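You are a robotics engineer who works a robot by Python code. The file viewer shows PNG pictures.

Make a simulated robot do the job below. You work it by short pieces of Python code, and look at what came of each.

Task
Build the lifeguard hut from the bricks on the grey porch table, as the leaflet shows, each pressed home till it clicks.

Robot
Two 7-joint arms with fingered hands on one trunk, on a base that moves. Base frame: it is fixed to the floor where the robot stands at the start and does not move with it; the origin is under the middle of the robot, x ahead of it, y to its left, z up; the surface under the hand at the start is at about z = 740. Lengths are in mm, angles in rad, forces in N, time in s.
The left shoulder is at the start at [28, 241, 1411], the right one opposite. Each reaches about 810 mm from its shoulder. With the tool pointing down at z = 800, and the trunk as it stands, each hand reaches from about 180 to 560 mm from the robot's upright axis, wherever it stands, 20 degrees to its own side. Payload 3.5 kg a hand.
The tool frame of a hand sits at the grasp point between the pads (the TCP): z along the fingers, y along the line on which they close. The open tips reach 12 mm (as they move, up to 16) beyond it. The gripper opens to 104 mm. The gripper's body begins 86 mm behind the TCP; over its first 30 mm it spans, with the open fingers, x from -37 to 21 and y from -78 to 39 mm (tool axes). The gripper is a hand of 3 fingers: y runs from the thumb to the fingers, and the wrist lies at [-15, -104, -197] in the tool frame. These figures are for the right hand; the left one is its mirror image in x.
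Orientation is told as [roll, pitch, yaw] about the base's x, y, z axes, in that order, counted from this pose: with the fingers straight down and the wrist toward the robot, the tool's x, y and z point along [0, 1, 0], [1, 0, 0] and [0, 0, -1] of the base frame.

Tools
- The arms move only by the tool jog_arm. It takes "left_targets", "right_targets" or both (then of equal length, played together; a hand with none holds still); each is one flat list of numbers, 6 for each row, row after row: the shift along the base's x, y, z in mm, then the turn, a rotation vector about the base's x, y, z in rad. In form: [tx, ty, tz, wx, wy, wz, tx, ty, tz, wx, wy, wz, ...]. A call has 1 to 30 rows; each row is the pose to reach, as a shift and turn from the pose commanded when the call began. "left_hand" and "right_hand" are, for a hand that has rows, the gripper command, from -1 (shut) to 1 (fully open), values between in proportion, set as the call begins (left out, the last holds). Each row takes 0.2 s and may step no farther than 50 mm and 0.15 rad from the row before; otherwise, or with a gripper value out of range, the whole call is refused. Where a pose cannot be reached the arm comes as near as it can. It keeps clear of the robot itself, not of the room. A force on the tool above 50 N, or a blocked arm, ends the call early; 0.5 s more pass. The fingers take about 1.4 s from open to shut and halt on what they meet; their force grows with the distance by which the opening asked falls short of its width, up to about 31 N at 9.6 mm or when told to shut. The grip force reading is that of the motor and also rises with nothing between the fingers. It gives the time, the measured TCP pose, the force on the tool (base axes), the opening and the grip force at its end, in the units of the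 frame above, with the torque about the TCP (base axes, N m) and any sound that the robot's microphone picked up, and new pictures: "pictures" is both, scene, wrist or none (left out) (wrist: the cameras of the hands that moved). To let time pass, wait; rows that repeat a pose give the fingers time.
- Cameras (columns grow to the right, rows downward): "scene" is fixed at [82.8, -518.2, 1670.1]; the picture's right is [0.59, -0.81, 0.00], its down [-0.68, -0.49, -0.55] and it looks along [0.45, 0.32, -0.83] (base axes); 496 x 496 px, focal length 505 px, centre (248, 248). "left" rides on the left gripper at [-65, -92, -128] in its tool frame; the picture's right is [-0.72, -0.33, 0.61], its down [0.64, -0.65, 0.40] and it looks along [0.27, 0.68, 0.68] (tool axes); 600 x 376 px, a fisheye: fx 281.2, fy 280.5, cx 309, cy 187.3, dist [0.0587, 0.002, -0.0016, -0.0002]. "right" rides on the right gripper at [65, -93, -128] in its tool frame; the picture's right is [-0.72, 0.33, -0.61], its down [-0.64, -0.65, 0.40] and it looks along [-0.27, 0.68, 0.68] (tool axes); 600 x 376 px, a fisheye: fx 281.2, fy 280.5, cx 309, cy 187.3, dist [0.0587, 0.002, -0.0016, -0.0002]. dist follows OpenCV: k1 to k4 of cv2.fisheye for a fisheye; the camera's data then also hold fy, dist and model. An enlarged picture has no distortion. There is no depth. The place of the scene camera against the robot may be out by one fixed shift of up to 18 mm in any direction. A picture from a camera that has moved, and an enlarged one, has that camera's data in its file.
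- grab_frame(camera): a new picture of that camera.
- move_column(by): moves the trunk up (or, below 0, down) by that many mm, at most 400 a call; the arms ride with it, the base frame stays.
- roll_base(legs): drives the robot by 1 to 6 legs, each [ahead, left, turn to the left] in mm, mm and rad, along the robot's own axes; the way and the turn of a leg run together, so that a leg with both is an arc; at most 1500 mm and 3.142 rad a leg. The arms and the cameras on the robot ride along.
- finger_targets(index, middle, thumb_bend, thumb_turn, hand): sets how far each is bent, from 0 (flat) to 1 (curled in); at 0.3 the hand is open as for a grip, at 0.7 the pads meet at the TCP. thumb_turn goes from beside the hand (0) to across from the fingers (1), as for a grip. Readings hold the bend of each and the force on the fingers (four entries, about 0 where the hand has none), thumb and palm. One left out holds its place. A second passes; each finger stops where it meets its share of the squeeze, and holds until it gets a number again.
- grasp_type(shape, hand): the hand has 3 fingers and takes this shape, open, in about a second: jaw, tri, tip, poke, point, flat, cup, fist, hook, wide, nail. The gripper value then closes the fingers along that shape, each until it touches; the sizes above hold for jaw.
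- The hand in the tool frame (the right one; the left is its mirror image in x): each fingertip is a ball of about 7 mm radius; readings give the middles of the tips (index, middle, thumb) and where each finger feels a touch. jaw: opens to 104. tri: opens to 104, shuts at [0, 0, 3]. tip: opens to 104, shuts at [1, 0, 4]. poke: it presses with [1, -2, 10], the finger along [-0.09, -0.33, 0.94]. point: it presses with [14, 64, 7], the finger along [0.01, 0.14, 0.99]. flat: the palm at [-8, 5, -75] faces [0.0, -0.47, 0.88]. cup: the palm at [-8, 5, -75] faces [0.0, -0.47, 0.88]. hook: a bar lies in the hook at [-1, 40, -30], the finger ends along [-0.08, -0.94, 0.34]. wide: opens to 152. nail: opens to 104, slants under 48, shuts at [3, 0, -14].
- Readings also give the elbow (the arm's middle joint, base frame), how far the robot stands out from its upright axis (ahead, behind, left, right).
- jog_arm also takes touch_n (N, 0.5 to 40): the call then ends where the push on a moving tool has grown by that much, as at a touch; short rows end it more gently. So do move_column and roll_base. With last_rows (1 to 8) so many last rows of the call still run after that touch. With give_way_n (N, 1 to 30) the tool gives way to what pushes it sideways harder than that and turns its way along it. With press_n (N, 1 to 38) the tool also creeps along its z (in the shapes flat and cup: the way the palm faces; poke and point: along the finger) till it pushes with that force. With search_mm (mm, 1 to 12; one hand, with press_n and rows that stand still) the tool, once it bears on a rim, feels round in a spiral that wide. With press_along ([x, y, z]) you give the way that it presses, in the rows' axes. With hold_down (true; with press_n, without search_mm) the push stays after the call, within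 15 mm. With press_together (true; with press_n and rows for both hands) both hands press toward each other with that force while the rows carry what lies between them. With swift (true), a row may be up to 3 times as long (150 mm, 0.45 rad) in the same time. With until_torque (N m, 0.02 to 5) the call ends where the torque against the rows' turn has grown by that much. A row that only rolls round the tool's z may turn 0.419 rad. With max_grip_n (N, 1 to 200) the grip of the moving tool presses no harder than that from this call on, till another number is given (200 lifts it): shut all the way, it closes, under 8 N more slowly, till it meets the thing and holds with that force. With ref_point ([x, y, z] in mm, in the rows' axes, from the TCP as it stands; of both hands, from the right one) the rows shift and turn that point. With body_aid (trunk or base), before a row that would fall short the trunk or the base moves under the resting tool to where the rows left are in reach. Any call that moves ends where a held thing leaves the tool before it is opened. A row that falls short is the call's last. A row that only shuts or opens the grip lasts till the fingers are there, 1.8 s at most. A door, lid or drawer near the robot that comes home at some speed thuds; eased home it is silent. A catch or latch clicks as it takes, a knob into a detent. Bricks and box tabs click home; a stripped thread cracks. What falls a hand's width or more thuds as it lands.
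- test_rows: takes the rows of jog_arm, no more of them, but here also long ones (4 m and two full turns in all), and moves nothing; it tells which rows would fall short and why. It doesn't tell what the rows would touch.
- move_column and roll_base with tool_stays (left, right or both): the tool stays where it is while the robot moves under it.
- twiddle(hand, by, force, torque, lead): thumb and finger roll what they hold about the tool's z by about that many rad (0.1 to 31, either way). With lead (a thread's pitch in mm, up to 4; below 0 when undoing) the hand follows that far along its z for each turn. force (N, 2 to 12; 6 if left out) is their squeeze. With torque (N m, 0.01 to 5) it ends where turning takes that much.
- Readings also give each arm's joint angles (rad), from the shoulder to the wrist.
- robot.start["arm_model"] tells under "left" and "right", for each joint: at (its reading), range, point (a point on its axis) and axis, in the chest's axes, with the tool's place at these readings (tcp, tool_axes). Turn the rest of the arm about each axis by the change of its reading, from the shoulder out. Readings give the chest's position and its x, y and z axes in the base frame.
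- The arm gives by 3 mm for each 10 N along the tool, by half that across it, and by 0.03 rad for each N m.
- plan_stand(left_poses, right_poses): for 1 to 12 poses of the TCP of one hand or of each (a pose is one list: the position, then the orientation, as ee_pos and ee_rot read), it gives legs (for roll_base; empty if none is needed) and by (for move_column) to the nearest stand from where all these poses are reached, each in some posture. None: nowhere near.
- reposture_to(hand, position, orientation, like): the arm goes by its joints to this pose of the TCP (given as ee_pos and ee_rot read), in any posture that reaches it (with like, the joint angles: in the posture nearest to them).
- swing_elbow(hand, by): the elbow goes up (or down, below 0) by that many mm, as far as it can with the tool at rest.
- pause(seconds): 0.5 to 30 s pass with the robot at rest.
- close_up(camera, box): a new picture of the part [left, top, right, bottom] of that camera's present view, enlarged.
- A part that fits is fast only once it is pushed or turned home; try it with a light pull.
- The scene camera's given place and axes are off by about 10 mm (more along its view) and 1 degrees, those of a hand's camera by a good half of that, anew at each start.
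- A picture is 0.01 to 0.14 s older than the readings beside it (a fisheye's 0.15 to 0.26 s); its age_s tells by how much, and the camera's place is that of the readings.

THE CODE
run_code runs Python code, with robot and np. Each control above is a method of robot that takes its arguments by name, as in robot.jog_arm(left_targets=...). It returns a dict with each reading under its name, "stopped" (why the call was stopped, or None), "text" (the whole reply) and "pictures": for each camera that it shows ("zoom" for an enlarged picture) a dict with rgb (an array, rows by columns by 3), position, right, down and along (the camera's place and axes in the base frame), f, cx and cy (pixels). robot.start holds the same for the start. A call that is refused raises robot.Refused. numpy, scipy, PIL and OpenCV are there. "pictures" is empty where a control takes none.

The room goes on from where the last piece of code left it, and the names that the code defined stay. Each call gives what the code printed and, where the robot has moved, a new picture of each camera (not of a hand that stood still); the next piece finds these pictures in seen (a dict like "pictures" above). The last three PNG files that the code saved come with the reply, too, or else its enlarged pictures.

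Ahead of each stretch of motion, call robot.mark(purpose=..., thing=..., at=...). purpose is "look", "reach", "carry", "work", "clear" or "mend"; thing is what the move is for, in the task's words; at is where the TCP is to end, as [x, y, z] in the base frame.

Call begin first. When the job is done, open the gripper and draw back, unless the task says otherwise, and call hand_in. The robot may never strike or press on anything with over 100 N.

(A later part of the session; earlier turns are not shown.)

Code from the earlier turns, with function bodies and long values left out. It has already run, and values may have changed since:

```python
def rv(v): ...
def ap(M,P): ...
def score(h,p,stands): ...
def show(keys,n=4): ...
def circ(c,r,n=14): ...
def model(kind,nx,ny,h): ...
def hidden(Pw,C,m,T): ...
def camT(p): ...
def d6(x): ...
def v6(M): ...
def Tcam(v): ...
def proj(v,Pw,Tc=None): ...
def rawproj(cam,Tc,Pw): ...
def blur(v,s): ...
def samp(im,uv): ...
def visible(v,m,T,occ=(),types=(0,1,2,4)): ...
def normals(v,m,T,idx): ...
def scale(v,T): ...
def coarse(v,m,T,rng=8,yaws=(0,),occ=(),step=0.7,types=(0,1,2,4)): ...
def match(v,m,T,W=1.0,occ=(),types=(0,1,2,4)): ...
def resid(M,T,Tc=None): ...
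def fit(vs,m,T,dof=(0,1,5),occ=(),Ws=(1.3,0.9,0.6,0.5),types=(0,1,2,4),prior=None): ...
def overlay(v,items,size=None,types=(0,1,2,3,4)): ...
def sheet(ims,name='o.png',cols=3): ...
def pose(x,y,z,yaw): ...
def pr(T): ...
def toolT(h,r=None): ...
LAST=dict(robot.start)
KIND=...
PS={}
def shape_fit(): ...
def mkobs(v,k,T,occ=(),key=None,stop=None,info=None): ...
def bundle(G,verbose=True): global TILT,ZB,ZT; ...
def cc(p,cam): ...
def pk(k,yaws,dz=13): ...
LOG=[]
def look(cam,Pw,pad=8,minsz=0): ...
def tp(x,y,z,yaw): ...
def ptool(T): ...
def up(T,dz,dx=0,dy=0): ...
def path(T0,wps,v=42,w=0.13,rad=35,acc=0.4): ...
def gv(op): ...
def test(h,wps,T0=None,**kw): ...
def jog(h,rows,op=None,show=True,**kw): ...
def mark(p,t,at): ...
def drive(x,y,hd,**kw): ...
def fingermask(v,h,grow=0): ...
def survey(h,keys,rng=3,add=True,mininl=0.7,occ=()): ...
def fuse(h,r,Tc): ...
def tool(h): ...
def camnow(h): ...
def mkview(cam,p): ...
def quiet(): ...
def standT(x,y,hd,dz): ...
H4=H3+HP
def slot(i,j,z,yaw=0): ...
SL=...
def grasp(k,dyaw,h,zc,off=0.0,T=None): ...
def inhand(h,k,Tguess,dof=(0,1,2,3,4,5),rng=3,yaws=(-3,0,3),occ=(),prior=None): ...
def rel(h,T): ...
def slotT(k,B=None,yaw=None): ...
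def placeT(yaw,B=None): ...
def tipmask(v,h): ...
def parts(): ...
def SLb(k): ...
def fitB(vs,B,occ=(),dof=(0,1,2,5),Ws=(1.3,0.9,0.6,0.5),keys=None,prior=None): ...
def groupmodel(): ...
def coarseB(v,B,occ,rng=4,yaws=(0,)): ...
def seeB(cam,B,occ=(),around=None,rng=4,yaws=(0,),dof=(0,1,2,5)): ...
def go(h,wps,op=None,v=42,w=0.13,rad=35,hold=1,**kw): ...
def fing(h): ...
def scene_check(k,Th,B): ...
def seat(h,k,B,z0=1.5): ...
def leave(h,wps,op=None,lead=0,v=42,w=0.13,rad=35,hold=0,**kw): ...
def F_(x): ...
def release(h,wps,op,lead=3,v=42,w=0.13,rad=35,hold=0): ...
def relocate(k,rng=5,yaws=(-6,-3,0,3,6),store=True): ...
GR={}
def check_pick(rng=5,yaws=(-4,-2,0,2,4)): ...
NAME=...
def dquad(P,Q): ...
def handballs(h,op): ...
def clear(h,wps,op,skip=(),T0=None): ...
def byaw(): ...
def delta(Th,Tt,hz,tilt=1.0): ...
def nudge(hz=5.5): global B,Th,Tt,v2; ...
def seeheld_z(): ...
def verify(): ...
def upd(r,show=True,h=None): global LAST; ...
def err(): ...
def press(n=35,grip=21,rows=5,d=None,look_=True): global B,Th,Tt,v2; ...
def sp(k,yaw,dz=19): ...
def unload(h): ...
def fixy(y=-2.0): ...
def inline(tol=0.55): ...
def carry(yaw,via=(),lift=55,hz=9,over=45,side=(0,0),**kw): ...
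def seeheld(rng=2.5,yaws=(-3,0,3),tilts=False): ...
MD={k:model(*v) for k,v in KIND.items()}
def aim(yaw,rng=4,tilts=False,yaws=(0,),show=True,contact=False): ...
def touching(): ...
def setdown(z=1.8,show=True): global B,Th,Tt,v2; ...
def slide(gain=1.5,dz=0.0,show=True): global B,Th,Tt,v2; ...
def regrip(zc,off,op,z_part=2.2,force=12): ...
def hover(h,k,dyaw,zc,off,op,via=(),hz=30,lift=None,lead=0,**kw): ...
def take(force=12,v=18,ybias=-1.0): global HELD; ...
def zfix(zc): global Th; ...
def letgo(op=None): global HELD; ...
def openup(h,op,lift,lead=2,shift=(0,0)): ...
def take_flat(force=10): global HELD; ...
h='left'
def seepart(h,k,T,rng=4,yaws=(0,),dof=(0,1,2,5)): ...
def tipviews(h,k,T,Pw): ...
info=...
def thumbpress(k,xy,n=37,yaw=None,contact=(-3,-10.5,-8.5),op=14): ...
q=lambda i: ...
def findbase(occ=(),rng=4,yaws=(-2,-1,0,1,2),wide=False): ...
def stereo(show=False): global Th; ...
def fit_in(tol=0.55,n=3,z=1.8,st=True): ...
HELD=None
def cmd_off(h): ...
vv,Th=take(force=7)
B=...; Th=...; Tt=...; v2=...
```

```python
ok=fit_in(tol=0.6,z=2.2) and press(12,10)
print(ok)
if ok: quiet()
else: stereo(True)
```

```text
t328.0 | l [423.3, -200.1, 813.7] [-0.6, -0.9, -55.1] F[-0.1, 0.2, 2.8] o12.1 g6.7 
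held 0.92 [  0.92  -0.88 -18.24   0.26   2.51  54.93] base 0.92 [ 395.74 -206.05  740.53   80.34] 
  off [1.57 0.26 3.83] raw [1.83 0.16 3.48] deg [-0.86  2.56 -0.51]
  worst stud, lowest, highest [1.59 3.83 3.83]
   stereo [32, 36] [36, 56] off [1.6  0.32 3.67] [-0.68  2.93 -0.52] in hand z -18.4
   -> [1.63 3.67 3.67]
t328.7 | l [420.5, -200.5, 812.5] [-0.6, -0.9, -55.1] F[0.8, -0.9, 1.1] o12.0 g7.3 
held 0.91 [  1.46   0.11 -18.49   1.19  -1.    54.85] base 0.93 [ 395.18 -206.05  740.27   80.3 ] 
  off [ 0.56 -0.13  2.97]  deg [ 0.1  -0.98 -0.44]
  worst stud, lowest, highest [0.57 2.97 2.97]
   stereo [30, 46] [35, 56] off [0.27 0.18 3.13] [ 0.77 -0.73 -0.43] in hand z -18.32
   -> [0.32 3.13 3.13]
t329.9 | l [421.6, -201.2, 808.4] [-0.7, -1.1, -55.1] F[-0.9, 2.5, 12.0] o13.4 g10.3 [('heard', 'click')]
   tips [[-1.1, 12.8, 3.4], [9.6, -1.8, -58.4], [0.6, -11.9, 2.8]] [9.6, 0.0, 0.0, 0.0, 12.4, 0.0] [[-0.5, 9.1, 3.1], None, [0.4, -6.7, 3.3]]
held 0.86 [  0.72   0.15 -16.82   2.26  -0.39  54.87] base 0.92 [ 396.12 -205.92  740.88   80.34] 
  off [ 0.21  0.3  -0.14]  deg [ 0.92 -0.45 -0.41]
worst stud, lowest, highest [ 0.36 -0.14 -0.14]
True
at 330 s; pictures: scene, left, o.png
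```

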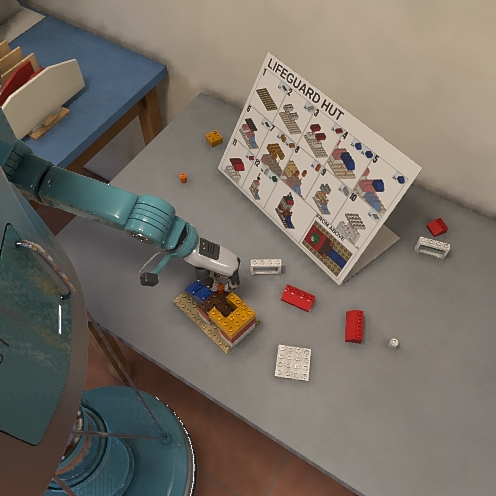

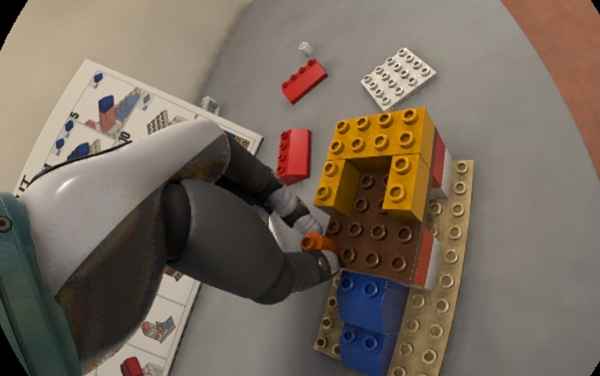

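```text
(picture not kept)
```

```python
def setdown(z=1.8,show=True):
    global B,Th,Tt,v2
    h=HELD['h'];z0=Th[2,3]-Tt[2,3];e=(Tt-Th)[:2,3];n_=np.linalg.norm(e);cut=np.r_[-e/max(n_,1e-6)*min(0.7,0.3*n_),0,0,0,0]
    d=delta(Th,Tt,min(z0,6.5))+cut;n=max(1,int(np.ceil(np.linalg.norm(d[3:])/0.06)))
    rows=[d*(i+1)/n for i in range(n)]+[delta(Th,Tt,a)+cut for a in(min(z0,5.5),3.5,z,z)]
    mark('work',NAME[HELD['k']],placeT(HELD['yaw']));jog(h,rows)
    B,Th,Tt,v2=aim(HELD['yaw'],rng=3,show=show,contact=touching());print('  worst stud, lowest, highest',np.round(err(),2))
letgo();openup(h,25,34)
if hover(h,'or1',-42,18.0,0.3,34,lift=8):
    im=verify();check_pick()
    if GR['ok']:
        vv,Th=take(force=7)
        if vv is not None and carry(-30,lift=80,hz=9,over=45,via=[tp(440,-90,858,-41)]):
            fing(h);B,Th,Tt,v2=aim(HELD['yaw'],rng=5,show=False,tilts=True);stereo(True)
```

```text
t330.6 | l [419.8, -199.8, 810.5] [-0.6, -0.8, -55.2] F[0.1, 0.4, 0.1] o11.2 g11.7 
t332.8 | l [420.4, -199.6, 843.8] [-0.6, -0.8, -55.2] F[-0.1, -0.5, -0.3] o24.1 g0.1 
[625.82  70.47 758.4    0.     0.   -42.  ] every row is in reach {'yel12a': 23.7, 'or2': 25.0, 'yel24': 41.1, 'brown': 42.3}
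t335.4 | l [626.7, 69.0, 789.7] [0.1, 0.0, -41.9] F[0.3, -0.2, -0.7] o33.5 g0.0 
   miss [ 0.8  -0.16  1.39]
scene base [ 394.8  -205.76   80.42] 0.85 {'base': 0.91, 'white1': 0.93, 'white2': 0.88, 'red1': 0.5, 'red2': 0.86, 'blue22': 0.8, 'bslope1': 0.67, 'bslope2': 0.76, 'brown': 0.86, 'yel12a': 0.9, 'yel12b': 0.92, 'yel24': 0.83, 'or2': 0.71}
seat or2 scene [ 0.   -0.   -0.21  0.    0.   -0.  ] 0.83
hand or1 [-0.44  1.79 -2.15  0.  ] {'n': 51, 'nvis': 51, 'inl': 0.96, 'med': 0.046}
scene or1 [-0.03  0.09  0.  ] 0.97
t336.7 | l [627.1, 71.8, 759.0] [0.1, 0.0, -41.9] F[-0.1, -0.1, -0.4] o33.5 g0.1 
   z by picture 740.06
   last correction [-1.65  0.78 -0.68] 1.0
t338.2 | l [626.6, 72.2, 757.2] [0.1, 0.1, -41.9] F[0.5, -0.3, 0.9] o11.7 g7.5 
   tips [[-1.6, 10.3, 3.7], [7.9, -3.6, -49.8], [0.6, -16.2, 3.4]] [6.2, 0.0, 0.0, 0.0, 6.3, 0.0] [[0.3, 6.3, 4.2], None, [-0.3, -10.1, 3.3]]
in hand [ -1.88   0.38 -16.2   -1.08  -0.68  41.89] {'n': 38, 'nvis': 38, 'inl': 0.97, 'med': 0.055} z over table 16.2
[ 373.88 -195.66  807.55    0.35    1.23  -39.58] every row is in reach {'yel12b': 3.3, 'brown': 4.8, 'red1': 11.2, 'bslope2': 11.4}
t341.4 | l [376.6, -196.1, 820.2] [0.3, 0.9, -39.6] F[-0.2, 0.7, 0.2] o11.3 g7.0 
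   at [ 374.64 -196.81  820.06    0.21    0.92  -39.7 ] miss [ 0.76 -1.15  3.51 -0.31 -0.14 -0.11]
   tips [[-1.6, 10.3, 3.7], [8.0, -3.2, -59.1], [-0.1, -15.3, 3.2]] [6.1, 0.1, 0.1, 0.1, 6.2, 0.0] [[-0.4, 4.5, 4.3], None, [-0.9, -10.0, 3.8]]
held 0.91 [ -3.1    0.25 -15.8    0.97   0.92  41.63] base 0.86 [ 394.96 -205.28  740.66   80.43] 
  off [-0.36 -1.04 12.46]  deg [ 1.68  1.54 -0.12]
   stereo [28, 48] [33, 56] off [ 0.51 -1.36 11.77] [ 0.96  0.81 -0.11] in hand z -16.47
at 341 s; pictures: scene, left, o.png
```

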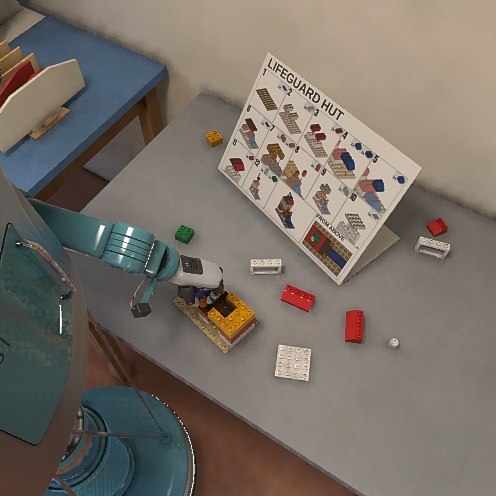

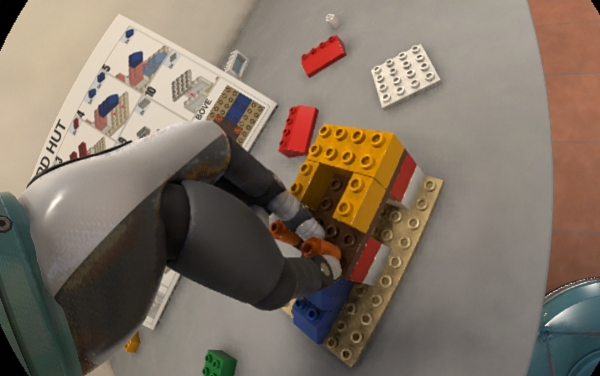

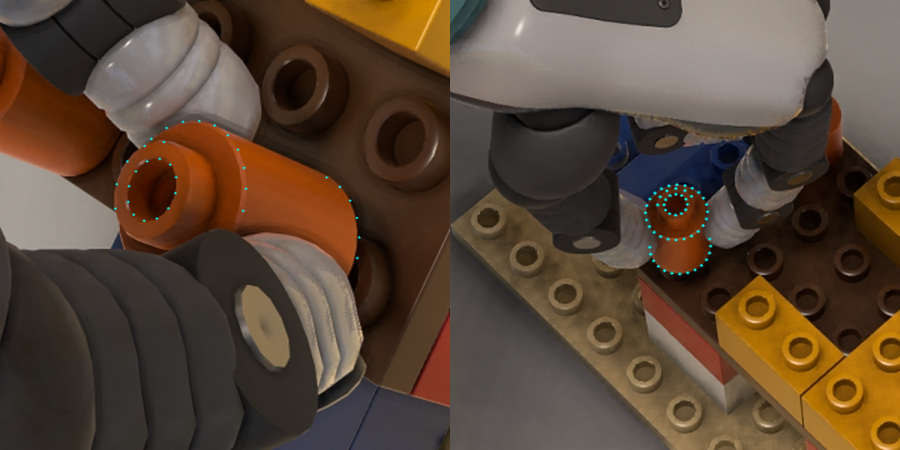

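```python
import inspect
ok=fit_in(tol=0.6,z=2.2) and press(12,10)
print(ok)
```

```text
t342.7 | l [373.5, -193.4, 810.9] [-0.1, -0.3, -39.8] F[-0.9, 1.3, 6.8] o11.3 g6.9 
held 0.83 [ -1.58   1.34 -16.    -0.37  -1.56  41.63] base 0.85 [ 395.14 -204.69  740.41   80.48] 
  off [-0.38  0.59  3.4 ] raw [0.33 0.56 2.48] deg [-0.55 -1.73 -0.12]
  worst stud, lowest, highest [0.7 3.4 3.4]
   stereo [33, 46] [35, 56] off [-0.87  0.8   3.96] [ 0.01 -2.33 -0.11] in hand z -15.44
   -> [1.18 3.96 3.96]
t343.4 | l [374.3, -196.0, 811.3] [-0.1, -0.2, -39.8] F[-1.0, 3.1, 7.6] o10.4 g7.1 
held 0.83 [ -2.68   1.47 -15.5    1.55  -3.34  41.62] base 0.84 [ 395.75 -206.07  740.83   80.43] 
  off [-1.05  0.92  3.74] raw [-1.11  0.92  3.82] deg [ 1.49 -3.39 -0.16]
  worst stud, lowest, highest [1.39 3.74 3.74]
   stereo [32, 45] [35, 55] off [-0.94  0.7   3.91] [ 1.01 -4.05 -0.18] in hand z -15.34
   -> [1.17 3.91 3.91]
t344.3 | l [373.8, -196.6, 809.2] [0.0, -0.1, -39.7] F[-0.8, 1.1, 2.5] o10.3 g6.8 
held 0.91 [ -2.83   1.57 -14.76   3.71  -3.72  41.61] base 0.82 [ 396.   -205.87  739.59   80.66] 
  off [-0.61  0.31  3.39] raw [0.07 0.3  2.51] deg [ 3.74 -3.65 -0.1 ]
  worst stud, lowest, highest [0.69 3.39 3.39]
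   stereo [28, 33] [35, 56] off [0.52 0.22 1.73] [ 3.81 -3.14 -0.08] in hand z -16.43
   -> [0.57 1.73 1.73]
t345.5 | l [374.3, -198.0, 805.6] [-0.1, -0.3, -39.7] F[-1.3, 2.1, 11.0] o10.7 g9.5 [('heard', 'click')]
   tips [[-1.4, 9.9, 3.8], [8.0, -3.2, -59.1], [-0.3, -15.0, 2.5]] [8.6, 0.0, 0.0, 0.0, 11.7, 0.0] [[-0.3, 5.1, 4.5], None, [1.7, -10.2, 2.7]]
held 0.94 [ -0.13   3.22 -17.61   1.44   1.33  41.85] base 0.83 [ 395.47 -206.43  740.41   80.67] 
  off [ 2.73 -0.   -3.14]  deg [ 1.16  1.21 -0.11]
worst stud, lowest, highest [ 2.73 -3.14 -3.14]
True
at 346 s; pictures: scene, left, 1034_zoom.png, 1035_zoom.png, 1036_zoom.png
```

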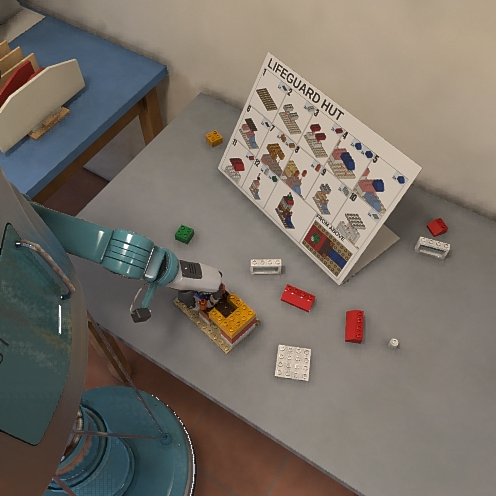

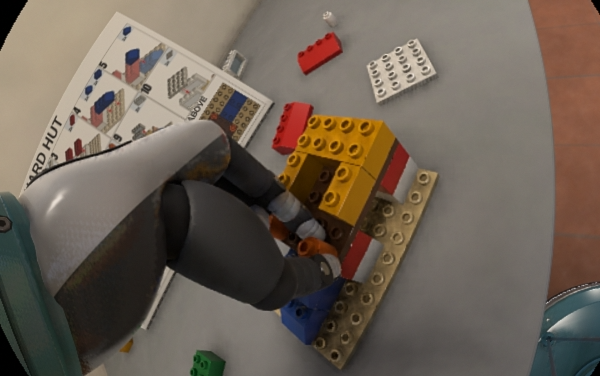

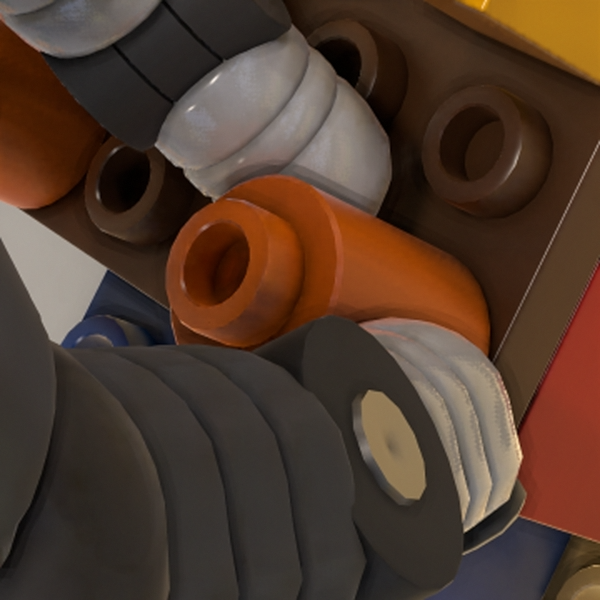

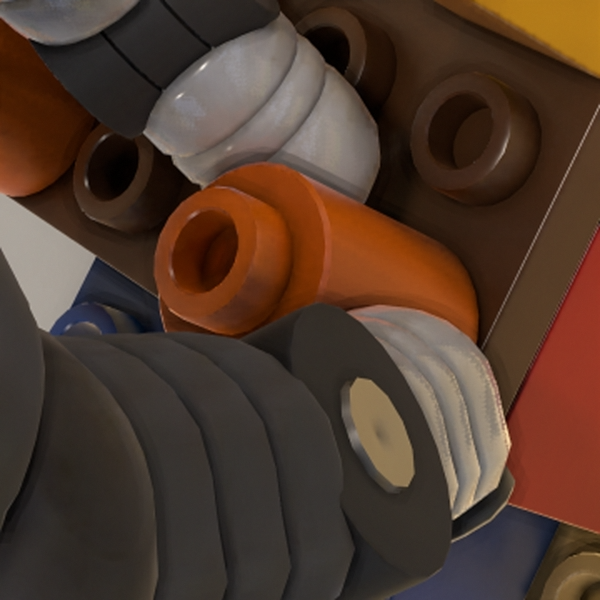

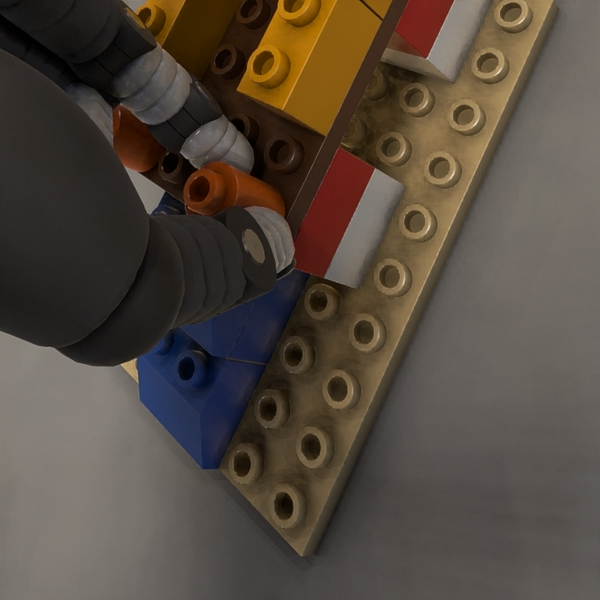

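```python
letgo();openup('left',25,34)
findbase();print(pr(PS['base']));verify()
```

```text
t346.0 | l [374.7, -197.0, 807.5] [0.2, 0.1, -39.6] F[-1.1, 0.8, 0.6] o10.6 g12.1 
t348.2 | l [374.0, -196.1, 842.4] [0.1, 0.0, -39.6] F[0.7, -0.1, 0.5] o27.1 g0.0 
scene base [ 397.43 -208.49   80.53] 0.75 {'base': 0.72, 'white1': 1.0, 'white2': 0.83, 'red1': 0.77, 'red2': 0.88, 'blue22': 0.42, 'bslope1': 0.38, 'bslope2': 0.6, 'brown': 0.81, 'yel12a': 0.93, 'yel12b': 0.91, 'yel24': 0.85, 'or2': 0.5, 'or1': 0.48}
[ 397.43 -208.49  740.19    0.      0.     80.53]
scene base [ 397.45 -208.47   80.52] 0.76 {'base': 0.72, 'white1': 0.93, 'white2': 0.84, 'red1': 0.77, 'red2': 0.81, 'blue22': 0.5, 'bslope1': 0.48, 'bslope2': 0.65, 'brown': 0.87, 'yel12a': 0.96, 'yel12b': 0.86, 'yel24': 0.87, 'or2': 0.38, 'or1': 0.5}
seat or1 scene [ 0.    0.   -0.12  0.    0.   -0.  ] 0.6
at 348 s; pictures: scene, left, 1049_zoom.png, 1050_zoom.png, 1051_zoom.png
```

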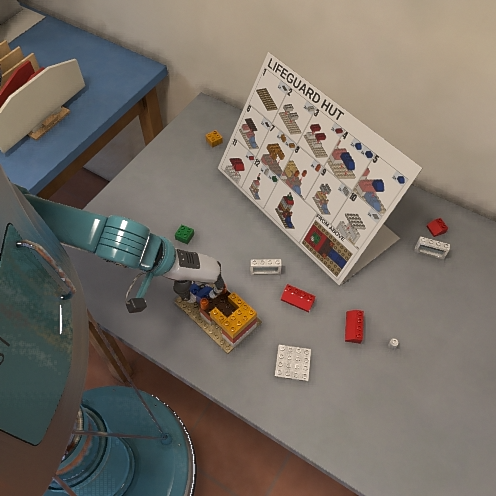

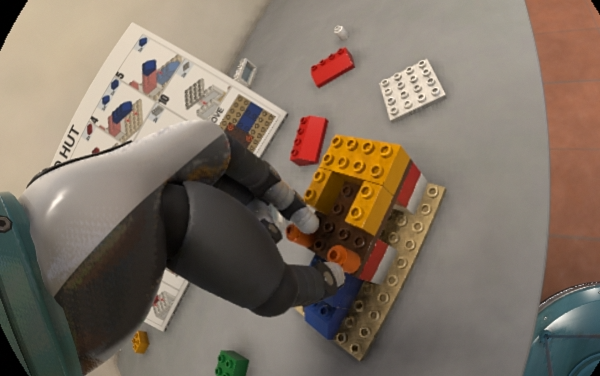

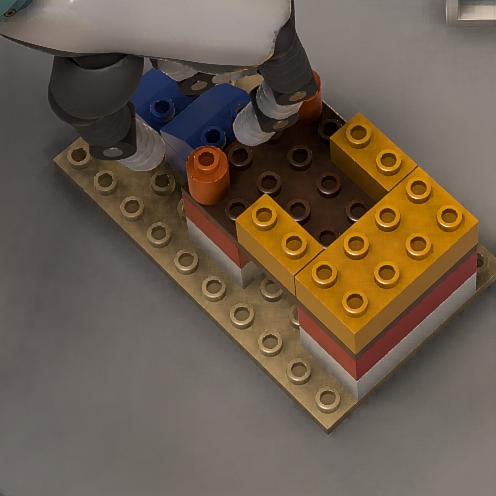

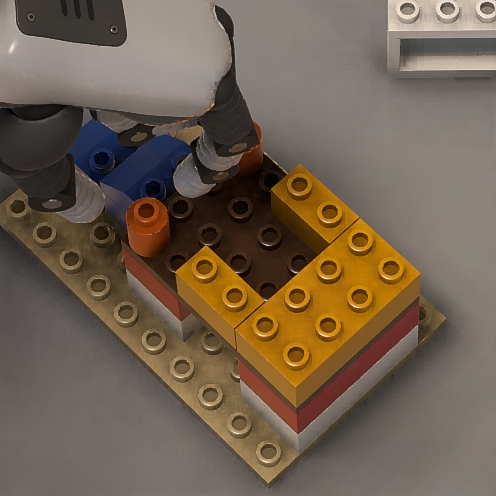

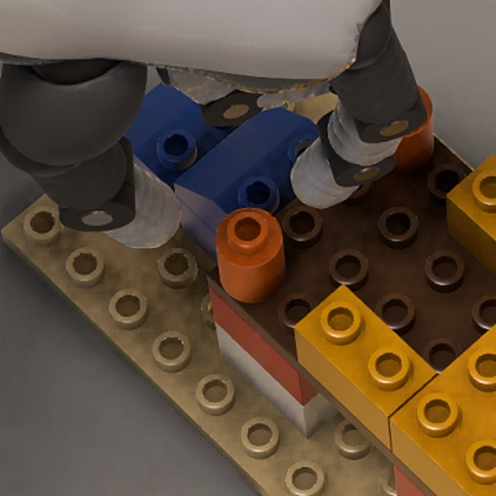

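```python
from PIL import Image
ims=[]
for box in ([225,120,315,210],[265,160,365,260],[295,200,375,280]):
    r=robot.close_up(camera='scene',box=box);ims.append(r['pictures']['zoom']['rgb'])
for i,im in enumerate(ims): Image.fromarray(im).resize((900,900),Image.LANCZOS).save(f'lf{i}.png')
print({k:(np.round(pr(SL[k]),1).tolist()) for k in SL})
print(KIND)
```

```text
{'white1': [0.0, 0.0, 6.4, 0.0, 0.0, 0.0], 'white2': [-64.0, 0.0, 6.4, 0.0, 0.0, 0.0], 'red1': [0.0, 0.0, 25.6, 0.0, 0.0, 0.0], 'red2': [-64.0, 0.0, 25.6, 0.0, 0.0, 0.0], 'blue22': [32.0, 0.0, 6.4, 0.0, 0.0, 0.0], 'bslope1': [64.0, 0.0, 6.4, 0.0, 0.0, 0.0], 'bslope2': [32.0, 0.0, 25.6, 0.0, 0.0, 0.0], 'brown': [-32.0, 0.0, 44.8, 0.0, 0.0, 0.0], 'yel24': [-64.0, 0.0, 51.2, 0.0, 0.0, 0.0], 'yel12a': [-32.0, -24.0, 51.2, 0.0, 0.0, 0.0], 'yel12b': [-32.0, 24.0, 51.2, 0.0, 0.0, 0.0], 'or1': [8.0, 24.0, 51.2, 0.0, 0.0, 0.0], 'or2': [8.0, -24.0, 51.2, 0.0, 0.0, 0.0], 'win1': [-48.0, -24.0, 70.4, 0.0, 0.0, 0.0], 'win2': [-48.0, 24.0, 70.4, 0.0, 0.0, 0.0], 'wplate': [-48.0, 0.0, 108.8, 0.0, 0.0, 0.0], 'rs1': [-64.0, 0.0, 115.2, 0.0, 0.0, 180.0], 'rs2': [-32.0, 0.0, 115.2, 0.0, 0.0, 0.0], 'green': [-48.0, 0.0, 134.4, 0.0, 0.0, 0.0], 'wround': [-56.0, -8.0, 153.6, 0.0, 0.0, 0.0]}
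{'base': ('box', 10, 6, 6.4), 'white1': ('box', 2, 4, 19.2), 'white2': ('box', 2, 4, 19.2), 'red1': ('box', 2, 4, 19.2), 'red2': ('box', 2, 4, 19.2), 'blue22': ('box', 2, 2, 19.2), 'bslope1': ('slope', 2, 2, 19.2), 'bslope2': ('slope', 2, 2, 19.2), 'brown': ('box', 6, 4, 6.4), 'yel24': ('box', 2, 4, 19.2), 'yel12a': ('box', 2, 1, 19.2), 'yel12b': ('box', 2, 1, 19.2), 'or1': ('round', 1, 1, 19.2), 'or2': ('round', 1, 1, 19.2), 'win1': ('box', 4, 1, 38.4), 'win2': ('box', 4, 1, 38.4), 'wplate': ('box', 4, 4, 6.4), 'rs1': ('slope', 2, 4, 19.2), 'rs2': ('slope', 2, 4, 19.2), 'green': ('box', 2, 2, 19.2), 'wround': ('round', 1, 1, 19.2), 'yel22': ('box', 2, 2, 19.2), 'rs22': ('slope', 2, 2, 19.2)}
at 348 s; pictures: lf0.png, lf1.png, lf2.png
```

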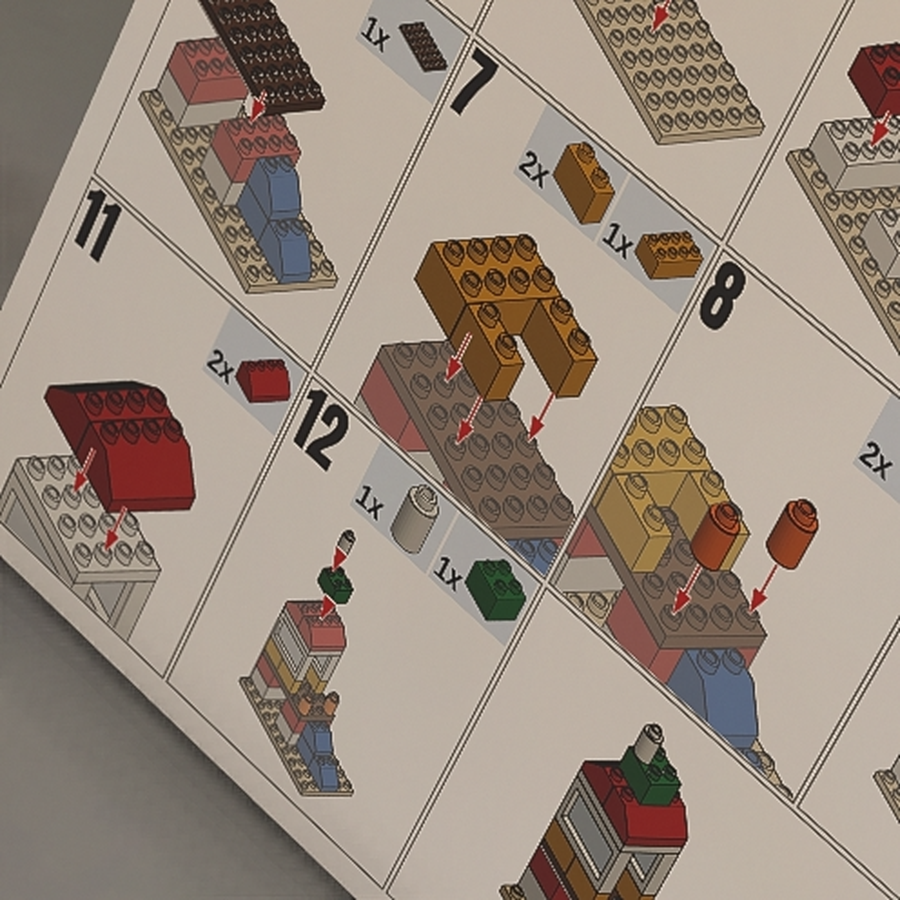

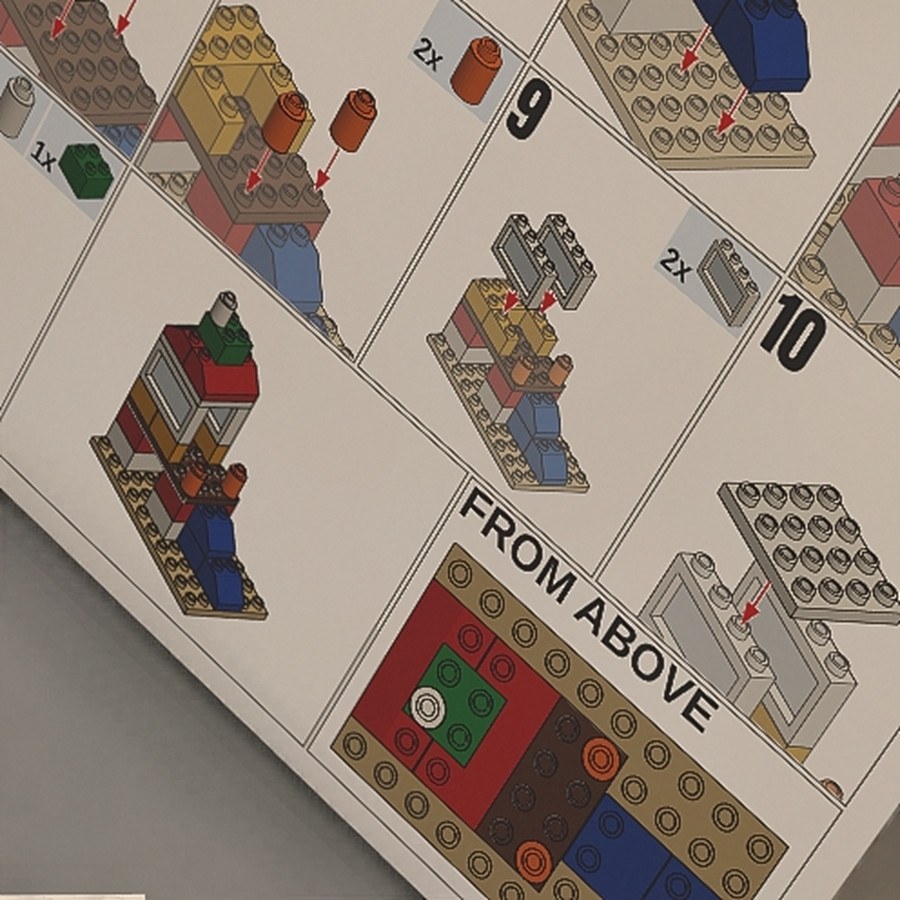

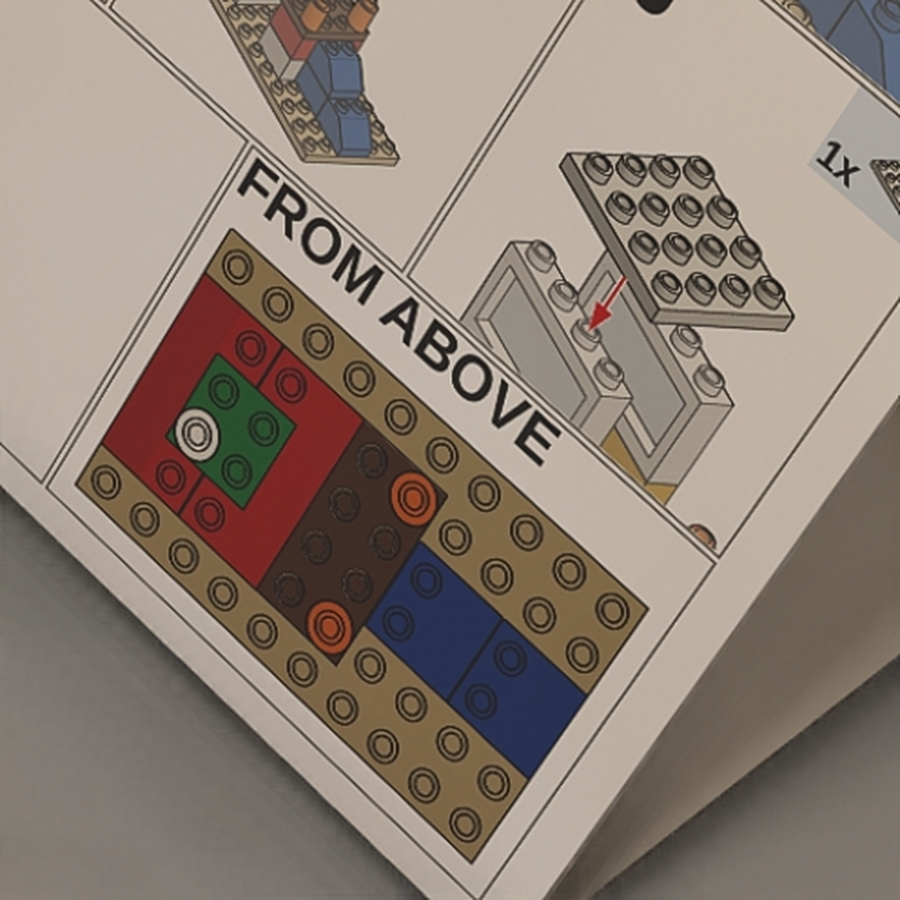

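```python
for k in ['win1','win2','wplate','rs1','rs2','green','wround']: relocate(k,3,(0,) if k=='wround' else (-2,0,2),False)
ims=[]
for k in ['win1','win2']:
    v=look('scene',ap(PS[k],MD[k]['box']),pad=6,minsz=50);ims+= [overlay(v,[],500),overlay(v,[(MD[k],PS[k])],500)]
sheet(ims)
print(LAST['left_joints'] if 'left_joints' in LAST else [k for k in LAST])
print(MD['win1'].keys())
```

```text
scene win1 [0.02 0.06 0.01] 0.89
scene win2 [0. 0. 0.] 0.94
scene wplate [-0.01 -0.02  0.01] 0.99
scene rs1 [ 0.04  0.   -0.02] 0.96
scene rs2 [0.03 0.03 0.  ] 0.97
scene green [-0.01  0.02  0.06] 0.96
scene wround [ 0.   -0.01  0.  ] 0.95
['stopped', 'text', 'clock', 'left_ee_pos', 'left_ee_rot', 'left_wrist_force', 'left_ft_torque', 'left_opening', 'left_finger_force', 'left_shape', 'left_bend', 'left_finger forces', 'left_fingertips', 'left_joint angles', 'left_elbow', 'right_ee_pos', 'right_ee_rot', 'right_wrist_force', 'right_ft_torque', 'right_opening', 'right_finger_force', 'right_shape', 'right_bend', 'right_finger forces', 'right_fingertips', 'right_joint angles', 'right_elbow', 'trunk travel left (down, up)', 'robot x, y, heading', 'stands out', 'chest position', 'chest axes', 'pictures', 'arm_model', "left joints allow a turn about the tool's z of", 'stopped in leg 1', 'stopped in row 3 (left hand)', 'stopped in row 5 (left hand)', 'stopped in row 7 (left hand)', 'stopped in row 6 (left hand)', 'left hand out of reach, approached as far as the arm can']
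dict_keys(['kind', 'nx', 'ny', 'h', 'P', 'Tn', 'ty', 'pl', 'st', 'box'])
at 348 s; pictures: o.png
```

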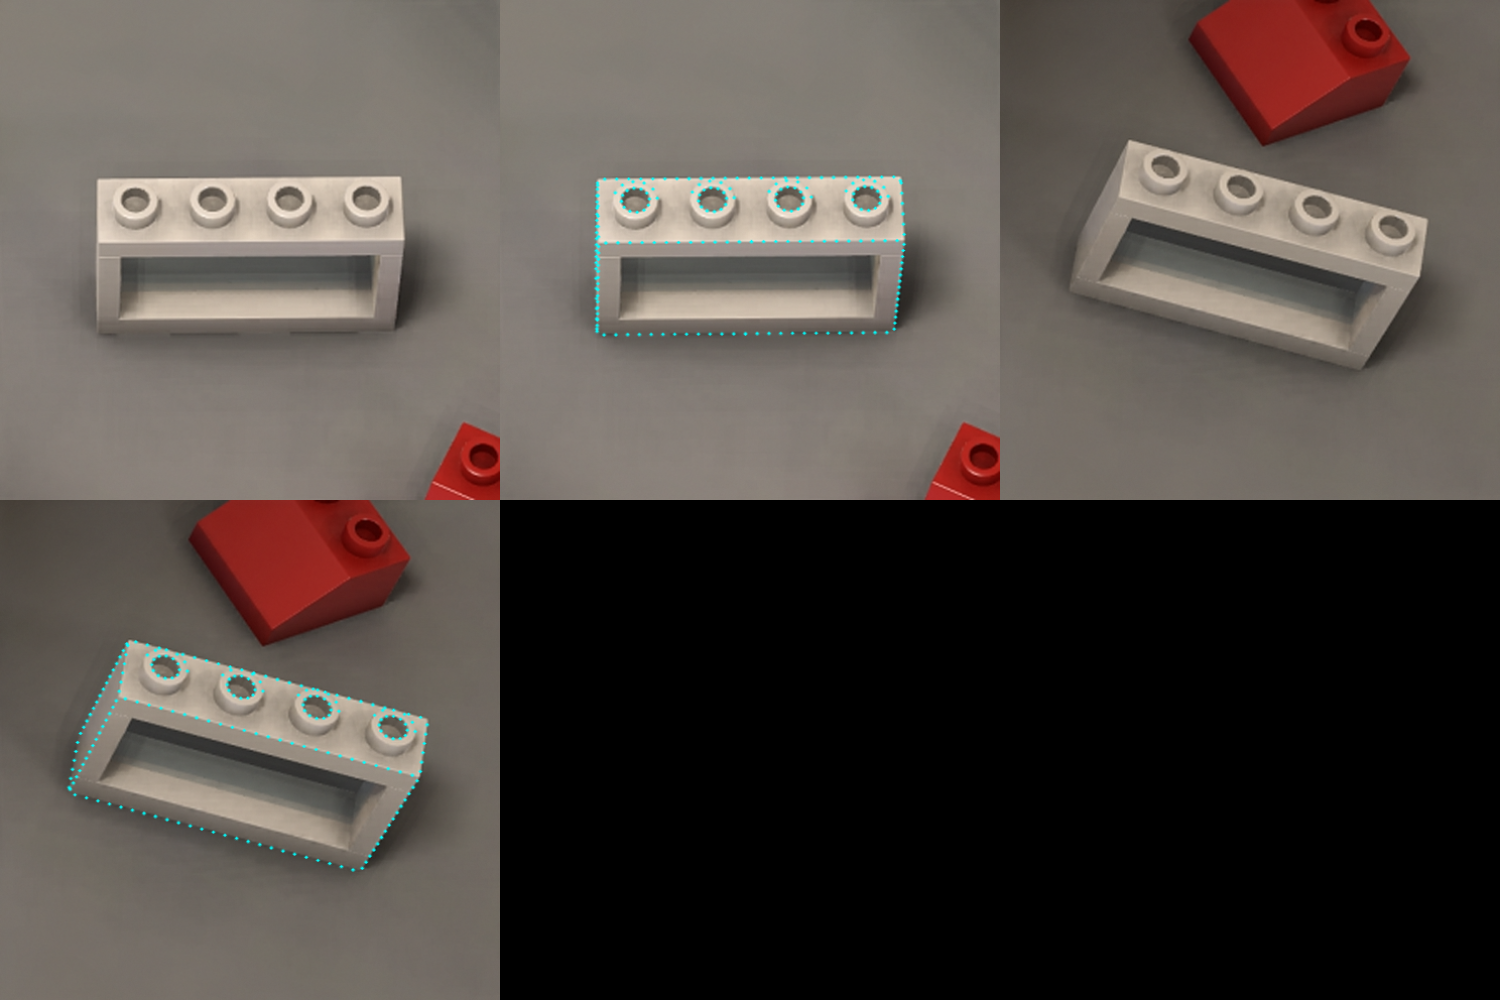

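```python
print(LAST['robot x, y, heading'],LAST['trunk travel left (down, up)'],LAST['chest position'],LAST['stands out'],byaw())
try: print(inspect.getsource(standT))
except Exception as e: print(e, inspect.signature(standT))
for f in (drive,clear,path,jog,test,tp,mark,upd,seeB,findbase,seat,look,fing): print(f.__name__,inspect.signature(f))
stands=[(x,y,hd,dz) for x in(-40,0,40) for y in(-400,-340,-280,-220,-160,-100) for hd in(-20,-5,10,25,40) for dz in(-280,-220,-160,-100,-40,20)]
S2={}
def sc(name,h,ps): S2[name]=np.array([score(h,p,stands) for p in ps])
sc('w1p','right',pk('win1',[36],38));sc('w1s','right',[sp('win1',0,38)])
sc('w2p','right',pk('win2',[17],38));sc('w2s','right',[sp('win2',0,38)])
show(['w1p','w1s','w2p','w2s'],6)
print();show(['w1p','w1s'],3);print();show(['w2p'],5);print();show(['w2s'],5)
```

```text
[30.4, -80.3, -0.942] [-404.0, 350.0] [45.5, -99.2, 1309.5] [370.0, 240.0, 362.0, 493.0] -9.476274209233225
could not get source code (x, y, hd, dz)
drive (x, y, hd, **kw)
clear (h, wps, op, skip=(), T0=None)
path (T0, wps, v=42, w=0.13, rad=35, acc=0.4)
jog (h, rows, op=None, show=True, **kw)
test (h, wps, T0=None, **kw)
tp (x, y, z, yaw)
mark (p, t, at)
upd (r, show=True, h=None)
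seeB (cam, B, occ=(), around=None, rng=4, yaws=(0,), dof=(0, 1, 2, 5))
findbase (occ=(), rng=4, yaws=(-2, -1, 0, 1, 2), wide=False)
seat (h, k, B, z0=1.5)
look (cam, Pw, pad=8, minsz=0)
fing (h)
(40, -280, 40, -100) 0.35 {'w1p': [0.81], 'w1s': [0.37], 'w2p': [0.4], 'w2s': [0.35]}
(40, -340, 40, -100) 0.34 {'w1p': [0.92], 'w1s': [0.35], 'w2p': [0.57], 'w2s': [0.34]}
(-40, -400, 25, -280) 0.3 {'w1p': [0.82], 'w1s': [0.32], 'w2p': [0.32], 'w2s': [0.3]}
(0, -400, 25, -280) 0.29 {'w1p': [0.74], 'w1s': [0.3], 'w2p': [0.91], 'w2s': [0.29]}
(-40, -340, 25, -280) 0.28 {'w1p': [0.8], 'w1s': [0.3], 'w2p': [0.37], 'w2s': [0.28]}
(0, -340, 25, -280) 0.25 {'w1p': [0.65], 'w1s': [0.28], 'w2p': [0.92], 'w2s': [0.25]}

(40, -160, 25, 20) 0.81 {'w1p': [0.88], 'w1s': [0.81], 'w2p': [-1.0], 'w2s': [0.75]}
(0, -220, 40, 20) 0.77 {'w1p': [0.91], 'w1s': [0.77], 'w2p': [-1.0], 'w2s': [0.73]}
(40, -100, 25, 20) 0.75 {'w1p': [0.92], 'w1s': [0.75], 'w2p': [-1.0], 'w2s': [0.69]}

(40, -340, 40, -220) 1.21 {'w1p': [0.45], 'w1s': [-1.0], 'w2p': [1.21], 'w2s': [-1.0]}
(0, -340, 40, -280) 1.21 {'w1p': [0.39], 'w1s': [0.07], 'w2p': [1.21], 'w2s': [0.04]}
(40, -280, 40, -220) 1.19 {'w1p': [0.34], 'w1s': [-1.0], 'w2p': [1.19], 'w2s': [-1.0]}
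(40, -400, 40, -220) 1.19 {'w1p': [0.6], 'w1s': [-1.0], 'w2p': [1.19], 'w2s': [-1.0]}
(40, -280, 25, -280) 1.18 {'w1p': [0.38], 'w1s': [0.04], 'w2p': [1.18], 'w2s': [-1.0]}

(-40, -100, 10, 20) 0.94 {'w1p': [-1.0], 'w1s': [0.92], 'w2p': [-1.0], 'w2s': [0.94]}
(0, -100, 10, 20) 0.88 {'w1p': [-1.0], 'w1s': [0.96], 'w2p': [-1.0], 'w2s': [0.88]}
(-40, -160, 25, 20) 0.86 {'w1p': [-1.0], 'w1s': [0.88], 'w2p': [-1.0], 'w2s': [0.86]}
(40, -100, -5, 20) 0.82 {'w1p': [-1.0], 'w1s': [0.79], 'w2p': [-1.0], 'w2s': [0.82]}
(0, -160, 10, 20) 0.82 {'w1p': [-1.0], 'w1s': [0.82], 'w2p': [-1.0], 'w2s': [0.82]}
at 348 s; pictures: none, as the robot has not moved
```

```python
stands=[(x,y,hd,dz) for x in(0,30) for y in(-340,-300,-260,-220,-180,-140) for hd in(0,10,20,30,40,50) for dz in(-220,-180,-140,-100,-60,-20,20,60)]
S2={}
sc('w1p','right',pk('win1',[36],38));sc('w1s','right',[sp('win1',0,38)])
sc('w2p','right',pk('win2',[17],38));sc('w2s','right',[sp('win2',0,38)])
sc('ppA','right',pk('wplate',[72],0));sc('ppB','right',pk('wplate',[-18],0));sc('psA','right',[sp('wplate',45,0)])
sc('r1p','right',pk('rs1',[99],14));sc('r1pB','right',pk('rs1',[-81],14));sc('r1s','right',[sp('rs1',0,19)]);sc('r2p','right',pk('rs2',[26],14));sc('r2s','right',[sp('rs2',0,19)])
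sc('gp','right',pk('green',[9,99],19));sc('gs','right',[sp('green',0,19),sp('green',90,19)])
sc('gpL','left',pk('green',[9,-81],19));sc('gsL','left',[sp('green',0,19),sp('green',-90,19)])
sc('op','right',pk('wround',[10,40,70],16));sc('os','right',[sp('wround',a,17) for a in(20,50,80)])
ST=np.array(stands);keys=list(S2);best={}
for x,y,hd in sorted({s[:3] for s in stands}):
    m=(ST[:,0]==x)&(ST[:,1]==y)&(ST[:,2]==hd);best[(x,y,hd)]={k:(round(float(S2[k].max(0)[m].max()),2),int(ST[m,3][S2[k].max(0)[m].argmax()])) for k in keys}
need=['w1p','w1s','w2p','w2s','ppA','psA','r1p','r1s','r2p','r2s','op','os']
for s in sorted(best,key=lambda s:-min(best[s][k][0] for k in need))[:6]: print(s,best[s],'\n')
show(['w1p','w1s','w2p','w2s'],5)
```

```text
(0, -220, 40) {'w1p': (1.09, -20), 'w1s': (0.81, 60), 'w2p': (0.74, -220), 'w2s': (0.77, 60), 'ppA': (1.05, -60), 'ppB': (0.86, 20), 'psA': (0.96, 60), 'r1p': (1.03, -100), 'r1pB': (0.57, -20), 'r1s': (0.79, 60), 'r2p': (0.94, -20), 'r2s': (0.75, 60), 'gp': (1.09, -180), 'gs': (0.88, 60), 'gpL': (0.1, -220), 'gsL': (-1.0, -220), 'op': (1.12, -100), 'os': (0.78, 60)} 

(30, -180, 30) {'w1p': (1.04, -60), 'w1s': (0.85, 60), 'w2p': (0.73, -220), 'w2s': (0.79, 60), 'ppA': (1.16, -20), 'ppB': (0.94, 20), 'psA': (0.95, 60), 'r1p': (1.05, -100), 'r1pB': (0.57, -20), 'r1s': (0.83, 60), 'r2p': (1.02, -20), 'r2s': (0.79, 60), 'gp': (0.98, -180), 'gs': (0.89, 60), 'gpL': (0.36, -220), 'gsL': (0.05, -140), 'op': (1.14, -100), 'os': (0.78, 60)} 

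(30, -220, 30) {'w1p': (1.05, -60), 'w1s': (0.81, 60), 'w2p': (0.86, -220), 'w2s': (0.75, 60), 'ppA': (1.23, -20), 'ppB': (0.96, -20), 'psA': (0.99, 60), 'r1p': (1.09, -100), 'r1pB': (0.56, -20), 'r1s': (0.77, 60), 'r2p': (1.09, -20), 'r2s': (0.72, 60), 'gp': (0.92, -220), 'gs': (0.91, 60), 'gpL': (0.45, -220), 'gsL': (0.18, -100), 'op': (1.19, -140), 'os': (0.8, 60)} 

(0, -220, 50) {'w1p': (1.09, -20), 'w1s': (0.83, 60), 'w2p': (0.8, -220), 'w2s': (0.78, 60), 'ppA': (0.96, -20), 'ppB': (0.73, 20), 'psA': (0.89, 60), 'r1p': (1.22, -100), 'r1pB': (0.53, 20), 'r1s': (0.73, 60), 'r2p': (0.75, 20), 'r2s': (0.75, 60), 'gp': (1.15, -140), 'gs': (0.81, 60), 'gpL': (-1.0, -220), 'gsL': (-1.0, -220), 'op': (1.01, -140), 'os': (0.71, 60)} 

(30, -220, 40) {'w1p': (1.11, -20), 'w1s': (0.79, 60), 'w2p': (1.0, -220), 'w2s': (0.75, 60), 'ppA': (1.09, -20), 'ppB': (0.82, 20), 'psA': (0.91, 60), 'r1p': (1.05, -60), 'r1pB': (0.49, -20), 'r1s': (0.76, 60), 'r2p': (0.86, -20), 'r2s': (0.72, 60), 'gp': (1.04, -180), 'gs': (0.81, 60), 'gpL': (0.22, -220), 'gsL': (0.04, -140), 'op': (1.1, -100), 'os': (0.71, 60)} 

(30, -180, 40) {'w1p': (1.14, -20), 'w1s': (0.85, 60), 'w2p': (0.86, -220), 'w2s': (0.81, 60), 'ppA': (1.05, -20), 'ppB': (0.77, 20), 'psA': (0.89, 60), 'r1p': (1.12, -100), 'r1pB': (0.59, 20), 'r1s': (0.76, 60), 'r2p': (0.77, -20), 'r2s': (0.77, 60), 'gp': (1.12, -140), 'gs': (0.81, 60), 'gpL': (0.14, -220), 'gsL': (-1.0, -220), 'op': (1.05, -100), 'os': (0.71, 60)} 

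(30, -340, 40, -100) 0.34 {'w1p': [0.95], 'w1s': [0.36], 'w2p': [0.4], 'w2s': [0.34], 'ppA': [0.71], 'ppB': [0.65], 'psA': [0.36], 'r1p': [1.18], 'r1pB': [0.26], 'r1s': [0.32], 'r2p': [0.79], 'r2s': [0.29], 'gp': [-1.0, -1.0], 'gs': [-1.0, 0.28], 'gpL': [-1.0, -1.0], 'gsL': [0.36, 0.1], 'op': [0.8, 0.77, 1.14], 'os': [0.22, 0.15, 0.19]}
(30, -340, 50, -100) 0.33 {'w1p': [0.81], 'w1s': [0.35], 'w2p': [0.68], 'w2s': [0.33], 'ppA': [0.67], 'ppB': [0.61], 'psA': [0.26], 'r1p': [1.06], 'r1pB': [0.26], 'r1s': [0.28], 'r2p': [0.74], 'r2s': [0.29], 'gp': [0.52, 0.72], 'gs': [0.27, 0.17], 'gpL': [-1.0, -1.0], 'gsL': [0.21, -1.0], 'op': [0.52, 0.55, 1.1], 'os': [0.11, 0.05, 0.09]}
(30, -300, 30, -140) 0.32 {'w1p': [0.84], 'w1s': [0.32], 'w2p': [0.42], 'w2s': [0.32], 'ppA': [0.59], 'ppB': [0.51], 'psA': [0.23], 'r1p': [1.1], 'r1pB': [0.18], 'r1s': [0.27], 'r2p': [0.7], 'r2s': [-1.0], 'gp': [0.27, 0.39], 'gs': [-1.0, 0.21], 'gpL': [0.46, -1.0], 'gsL': [0.4, 0.33], 'op': [0.72, 0.87, 1.09], 'os': [0.11, 0.06, 0.13]}
(30, -300, 50, -100) 0.31 {'w1p': [0.75], 'w1s': [0.32], 'w2p': [0.58], 'w2s': [0.31], 'ppA': [0.7], 'ppB': [0.58], 'psA': [0.2], 'r1p': [0.98], 'r1pB': [0.27], 'r1s': [0.19], 'r2p': [0.59], 'r2s': [0.26], 'gp': [0.66, 0.9], 'gs': [0.17, 0.13], 'gpL': [-1.0, -1.0], 'gsL': [0.12, -1.0], 'op': [0.5, 0.57, 1.05], 'os': [-1.0, -1.0, 0.04]}
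(0, -340, 40, -140) 0.28 {'w1p': [0.86], 'w1s': [0.29], 'w2p': [0.42], 'w2s': [0.28], 'ppA': [0.59], 'ppB': [0.52], 'psA': [0.25], 'r1p': [1.11], 'r1pB': [0.21], 'r1s': [0.26], 'r2p': [0.7], 'r2s': [-1.0], 'gp': [0.35, 0.24], 'gs': [-1.0, 0.23], 'gpL': [-1.0, -1.0], 'gsL': [0.3, -1.0], 'op': [0.72, 0.72, 1.08], 'os': [0.14, 0.08, 0.14]}
at 348 s; pictures: none, as the robot has not moved
```

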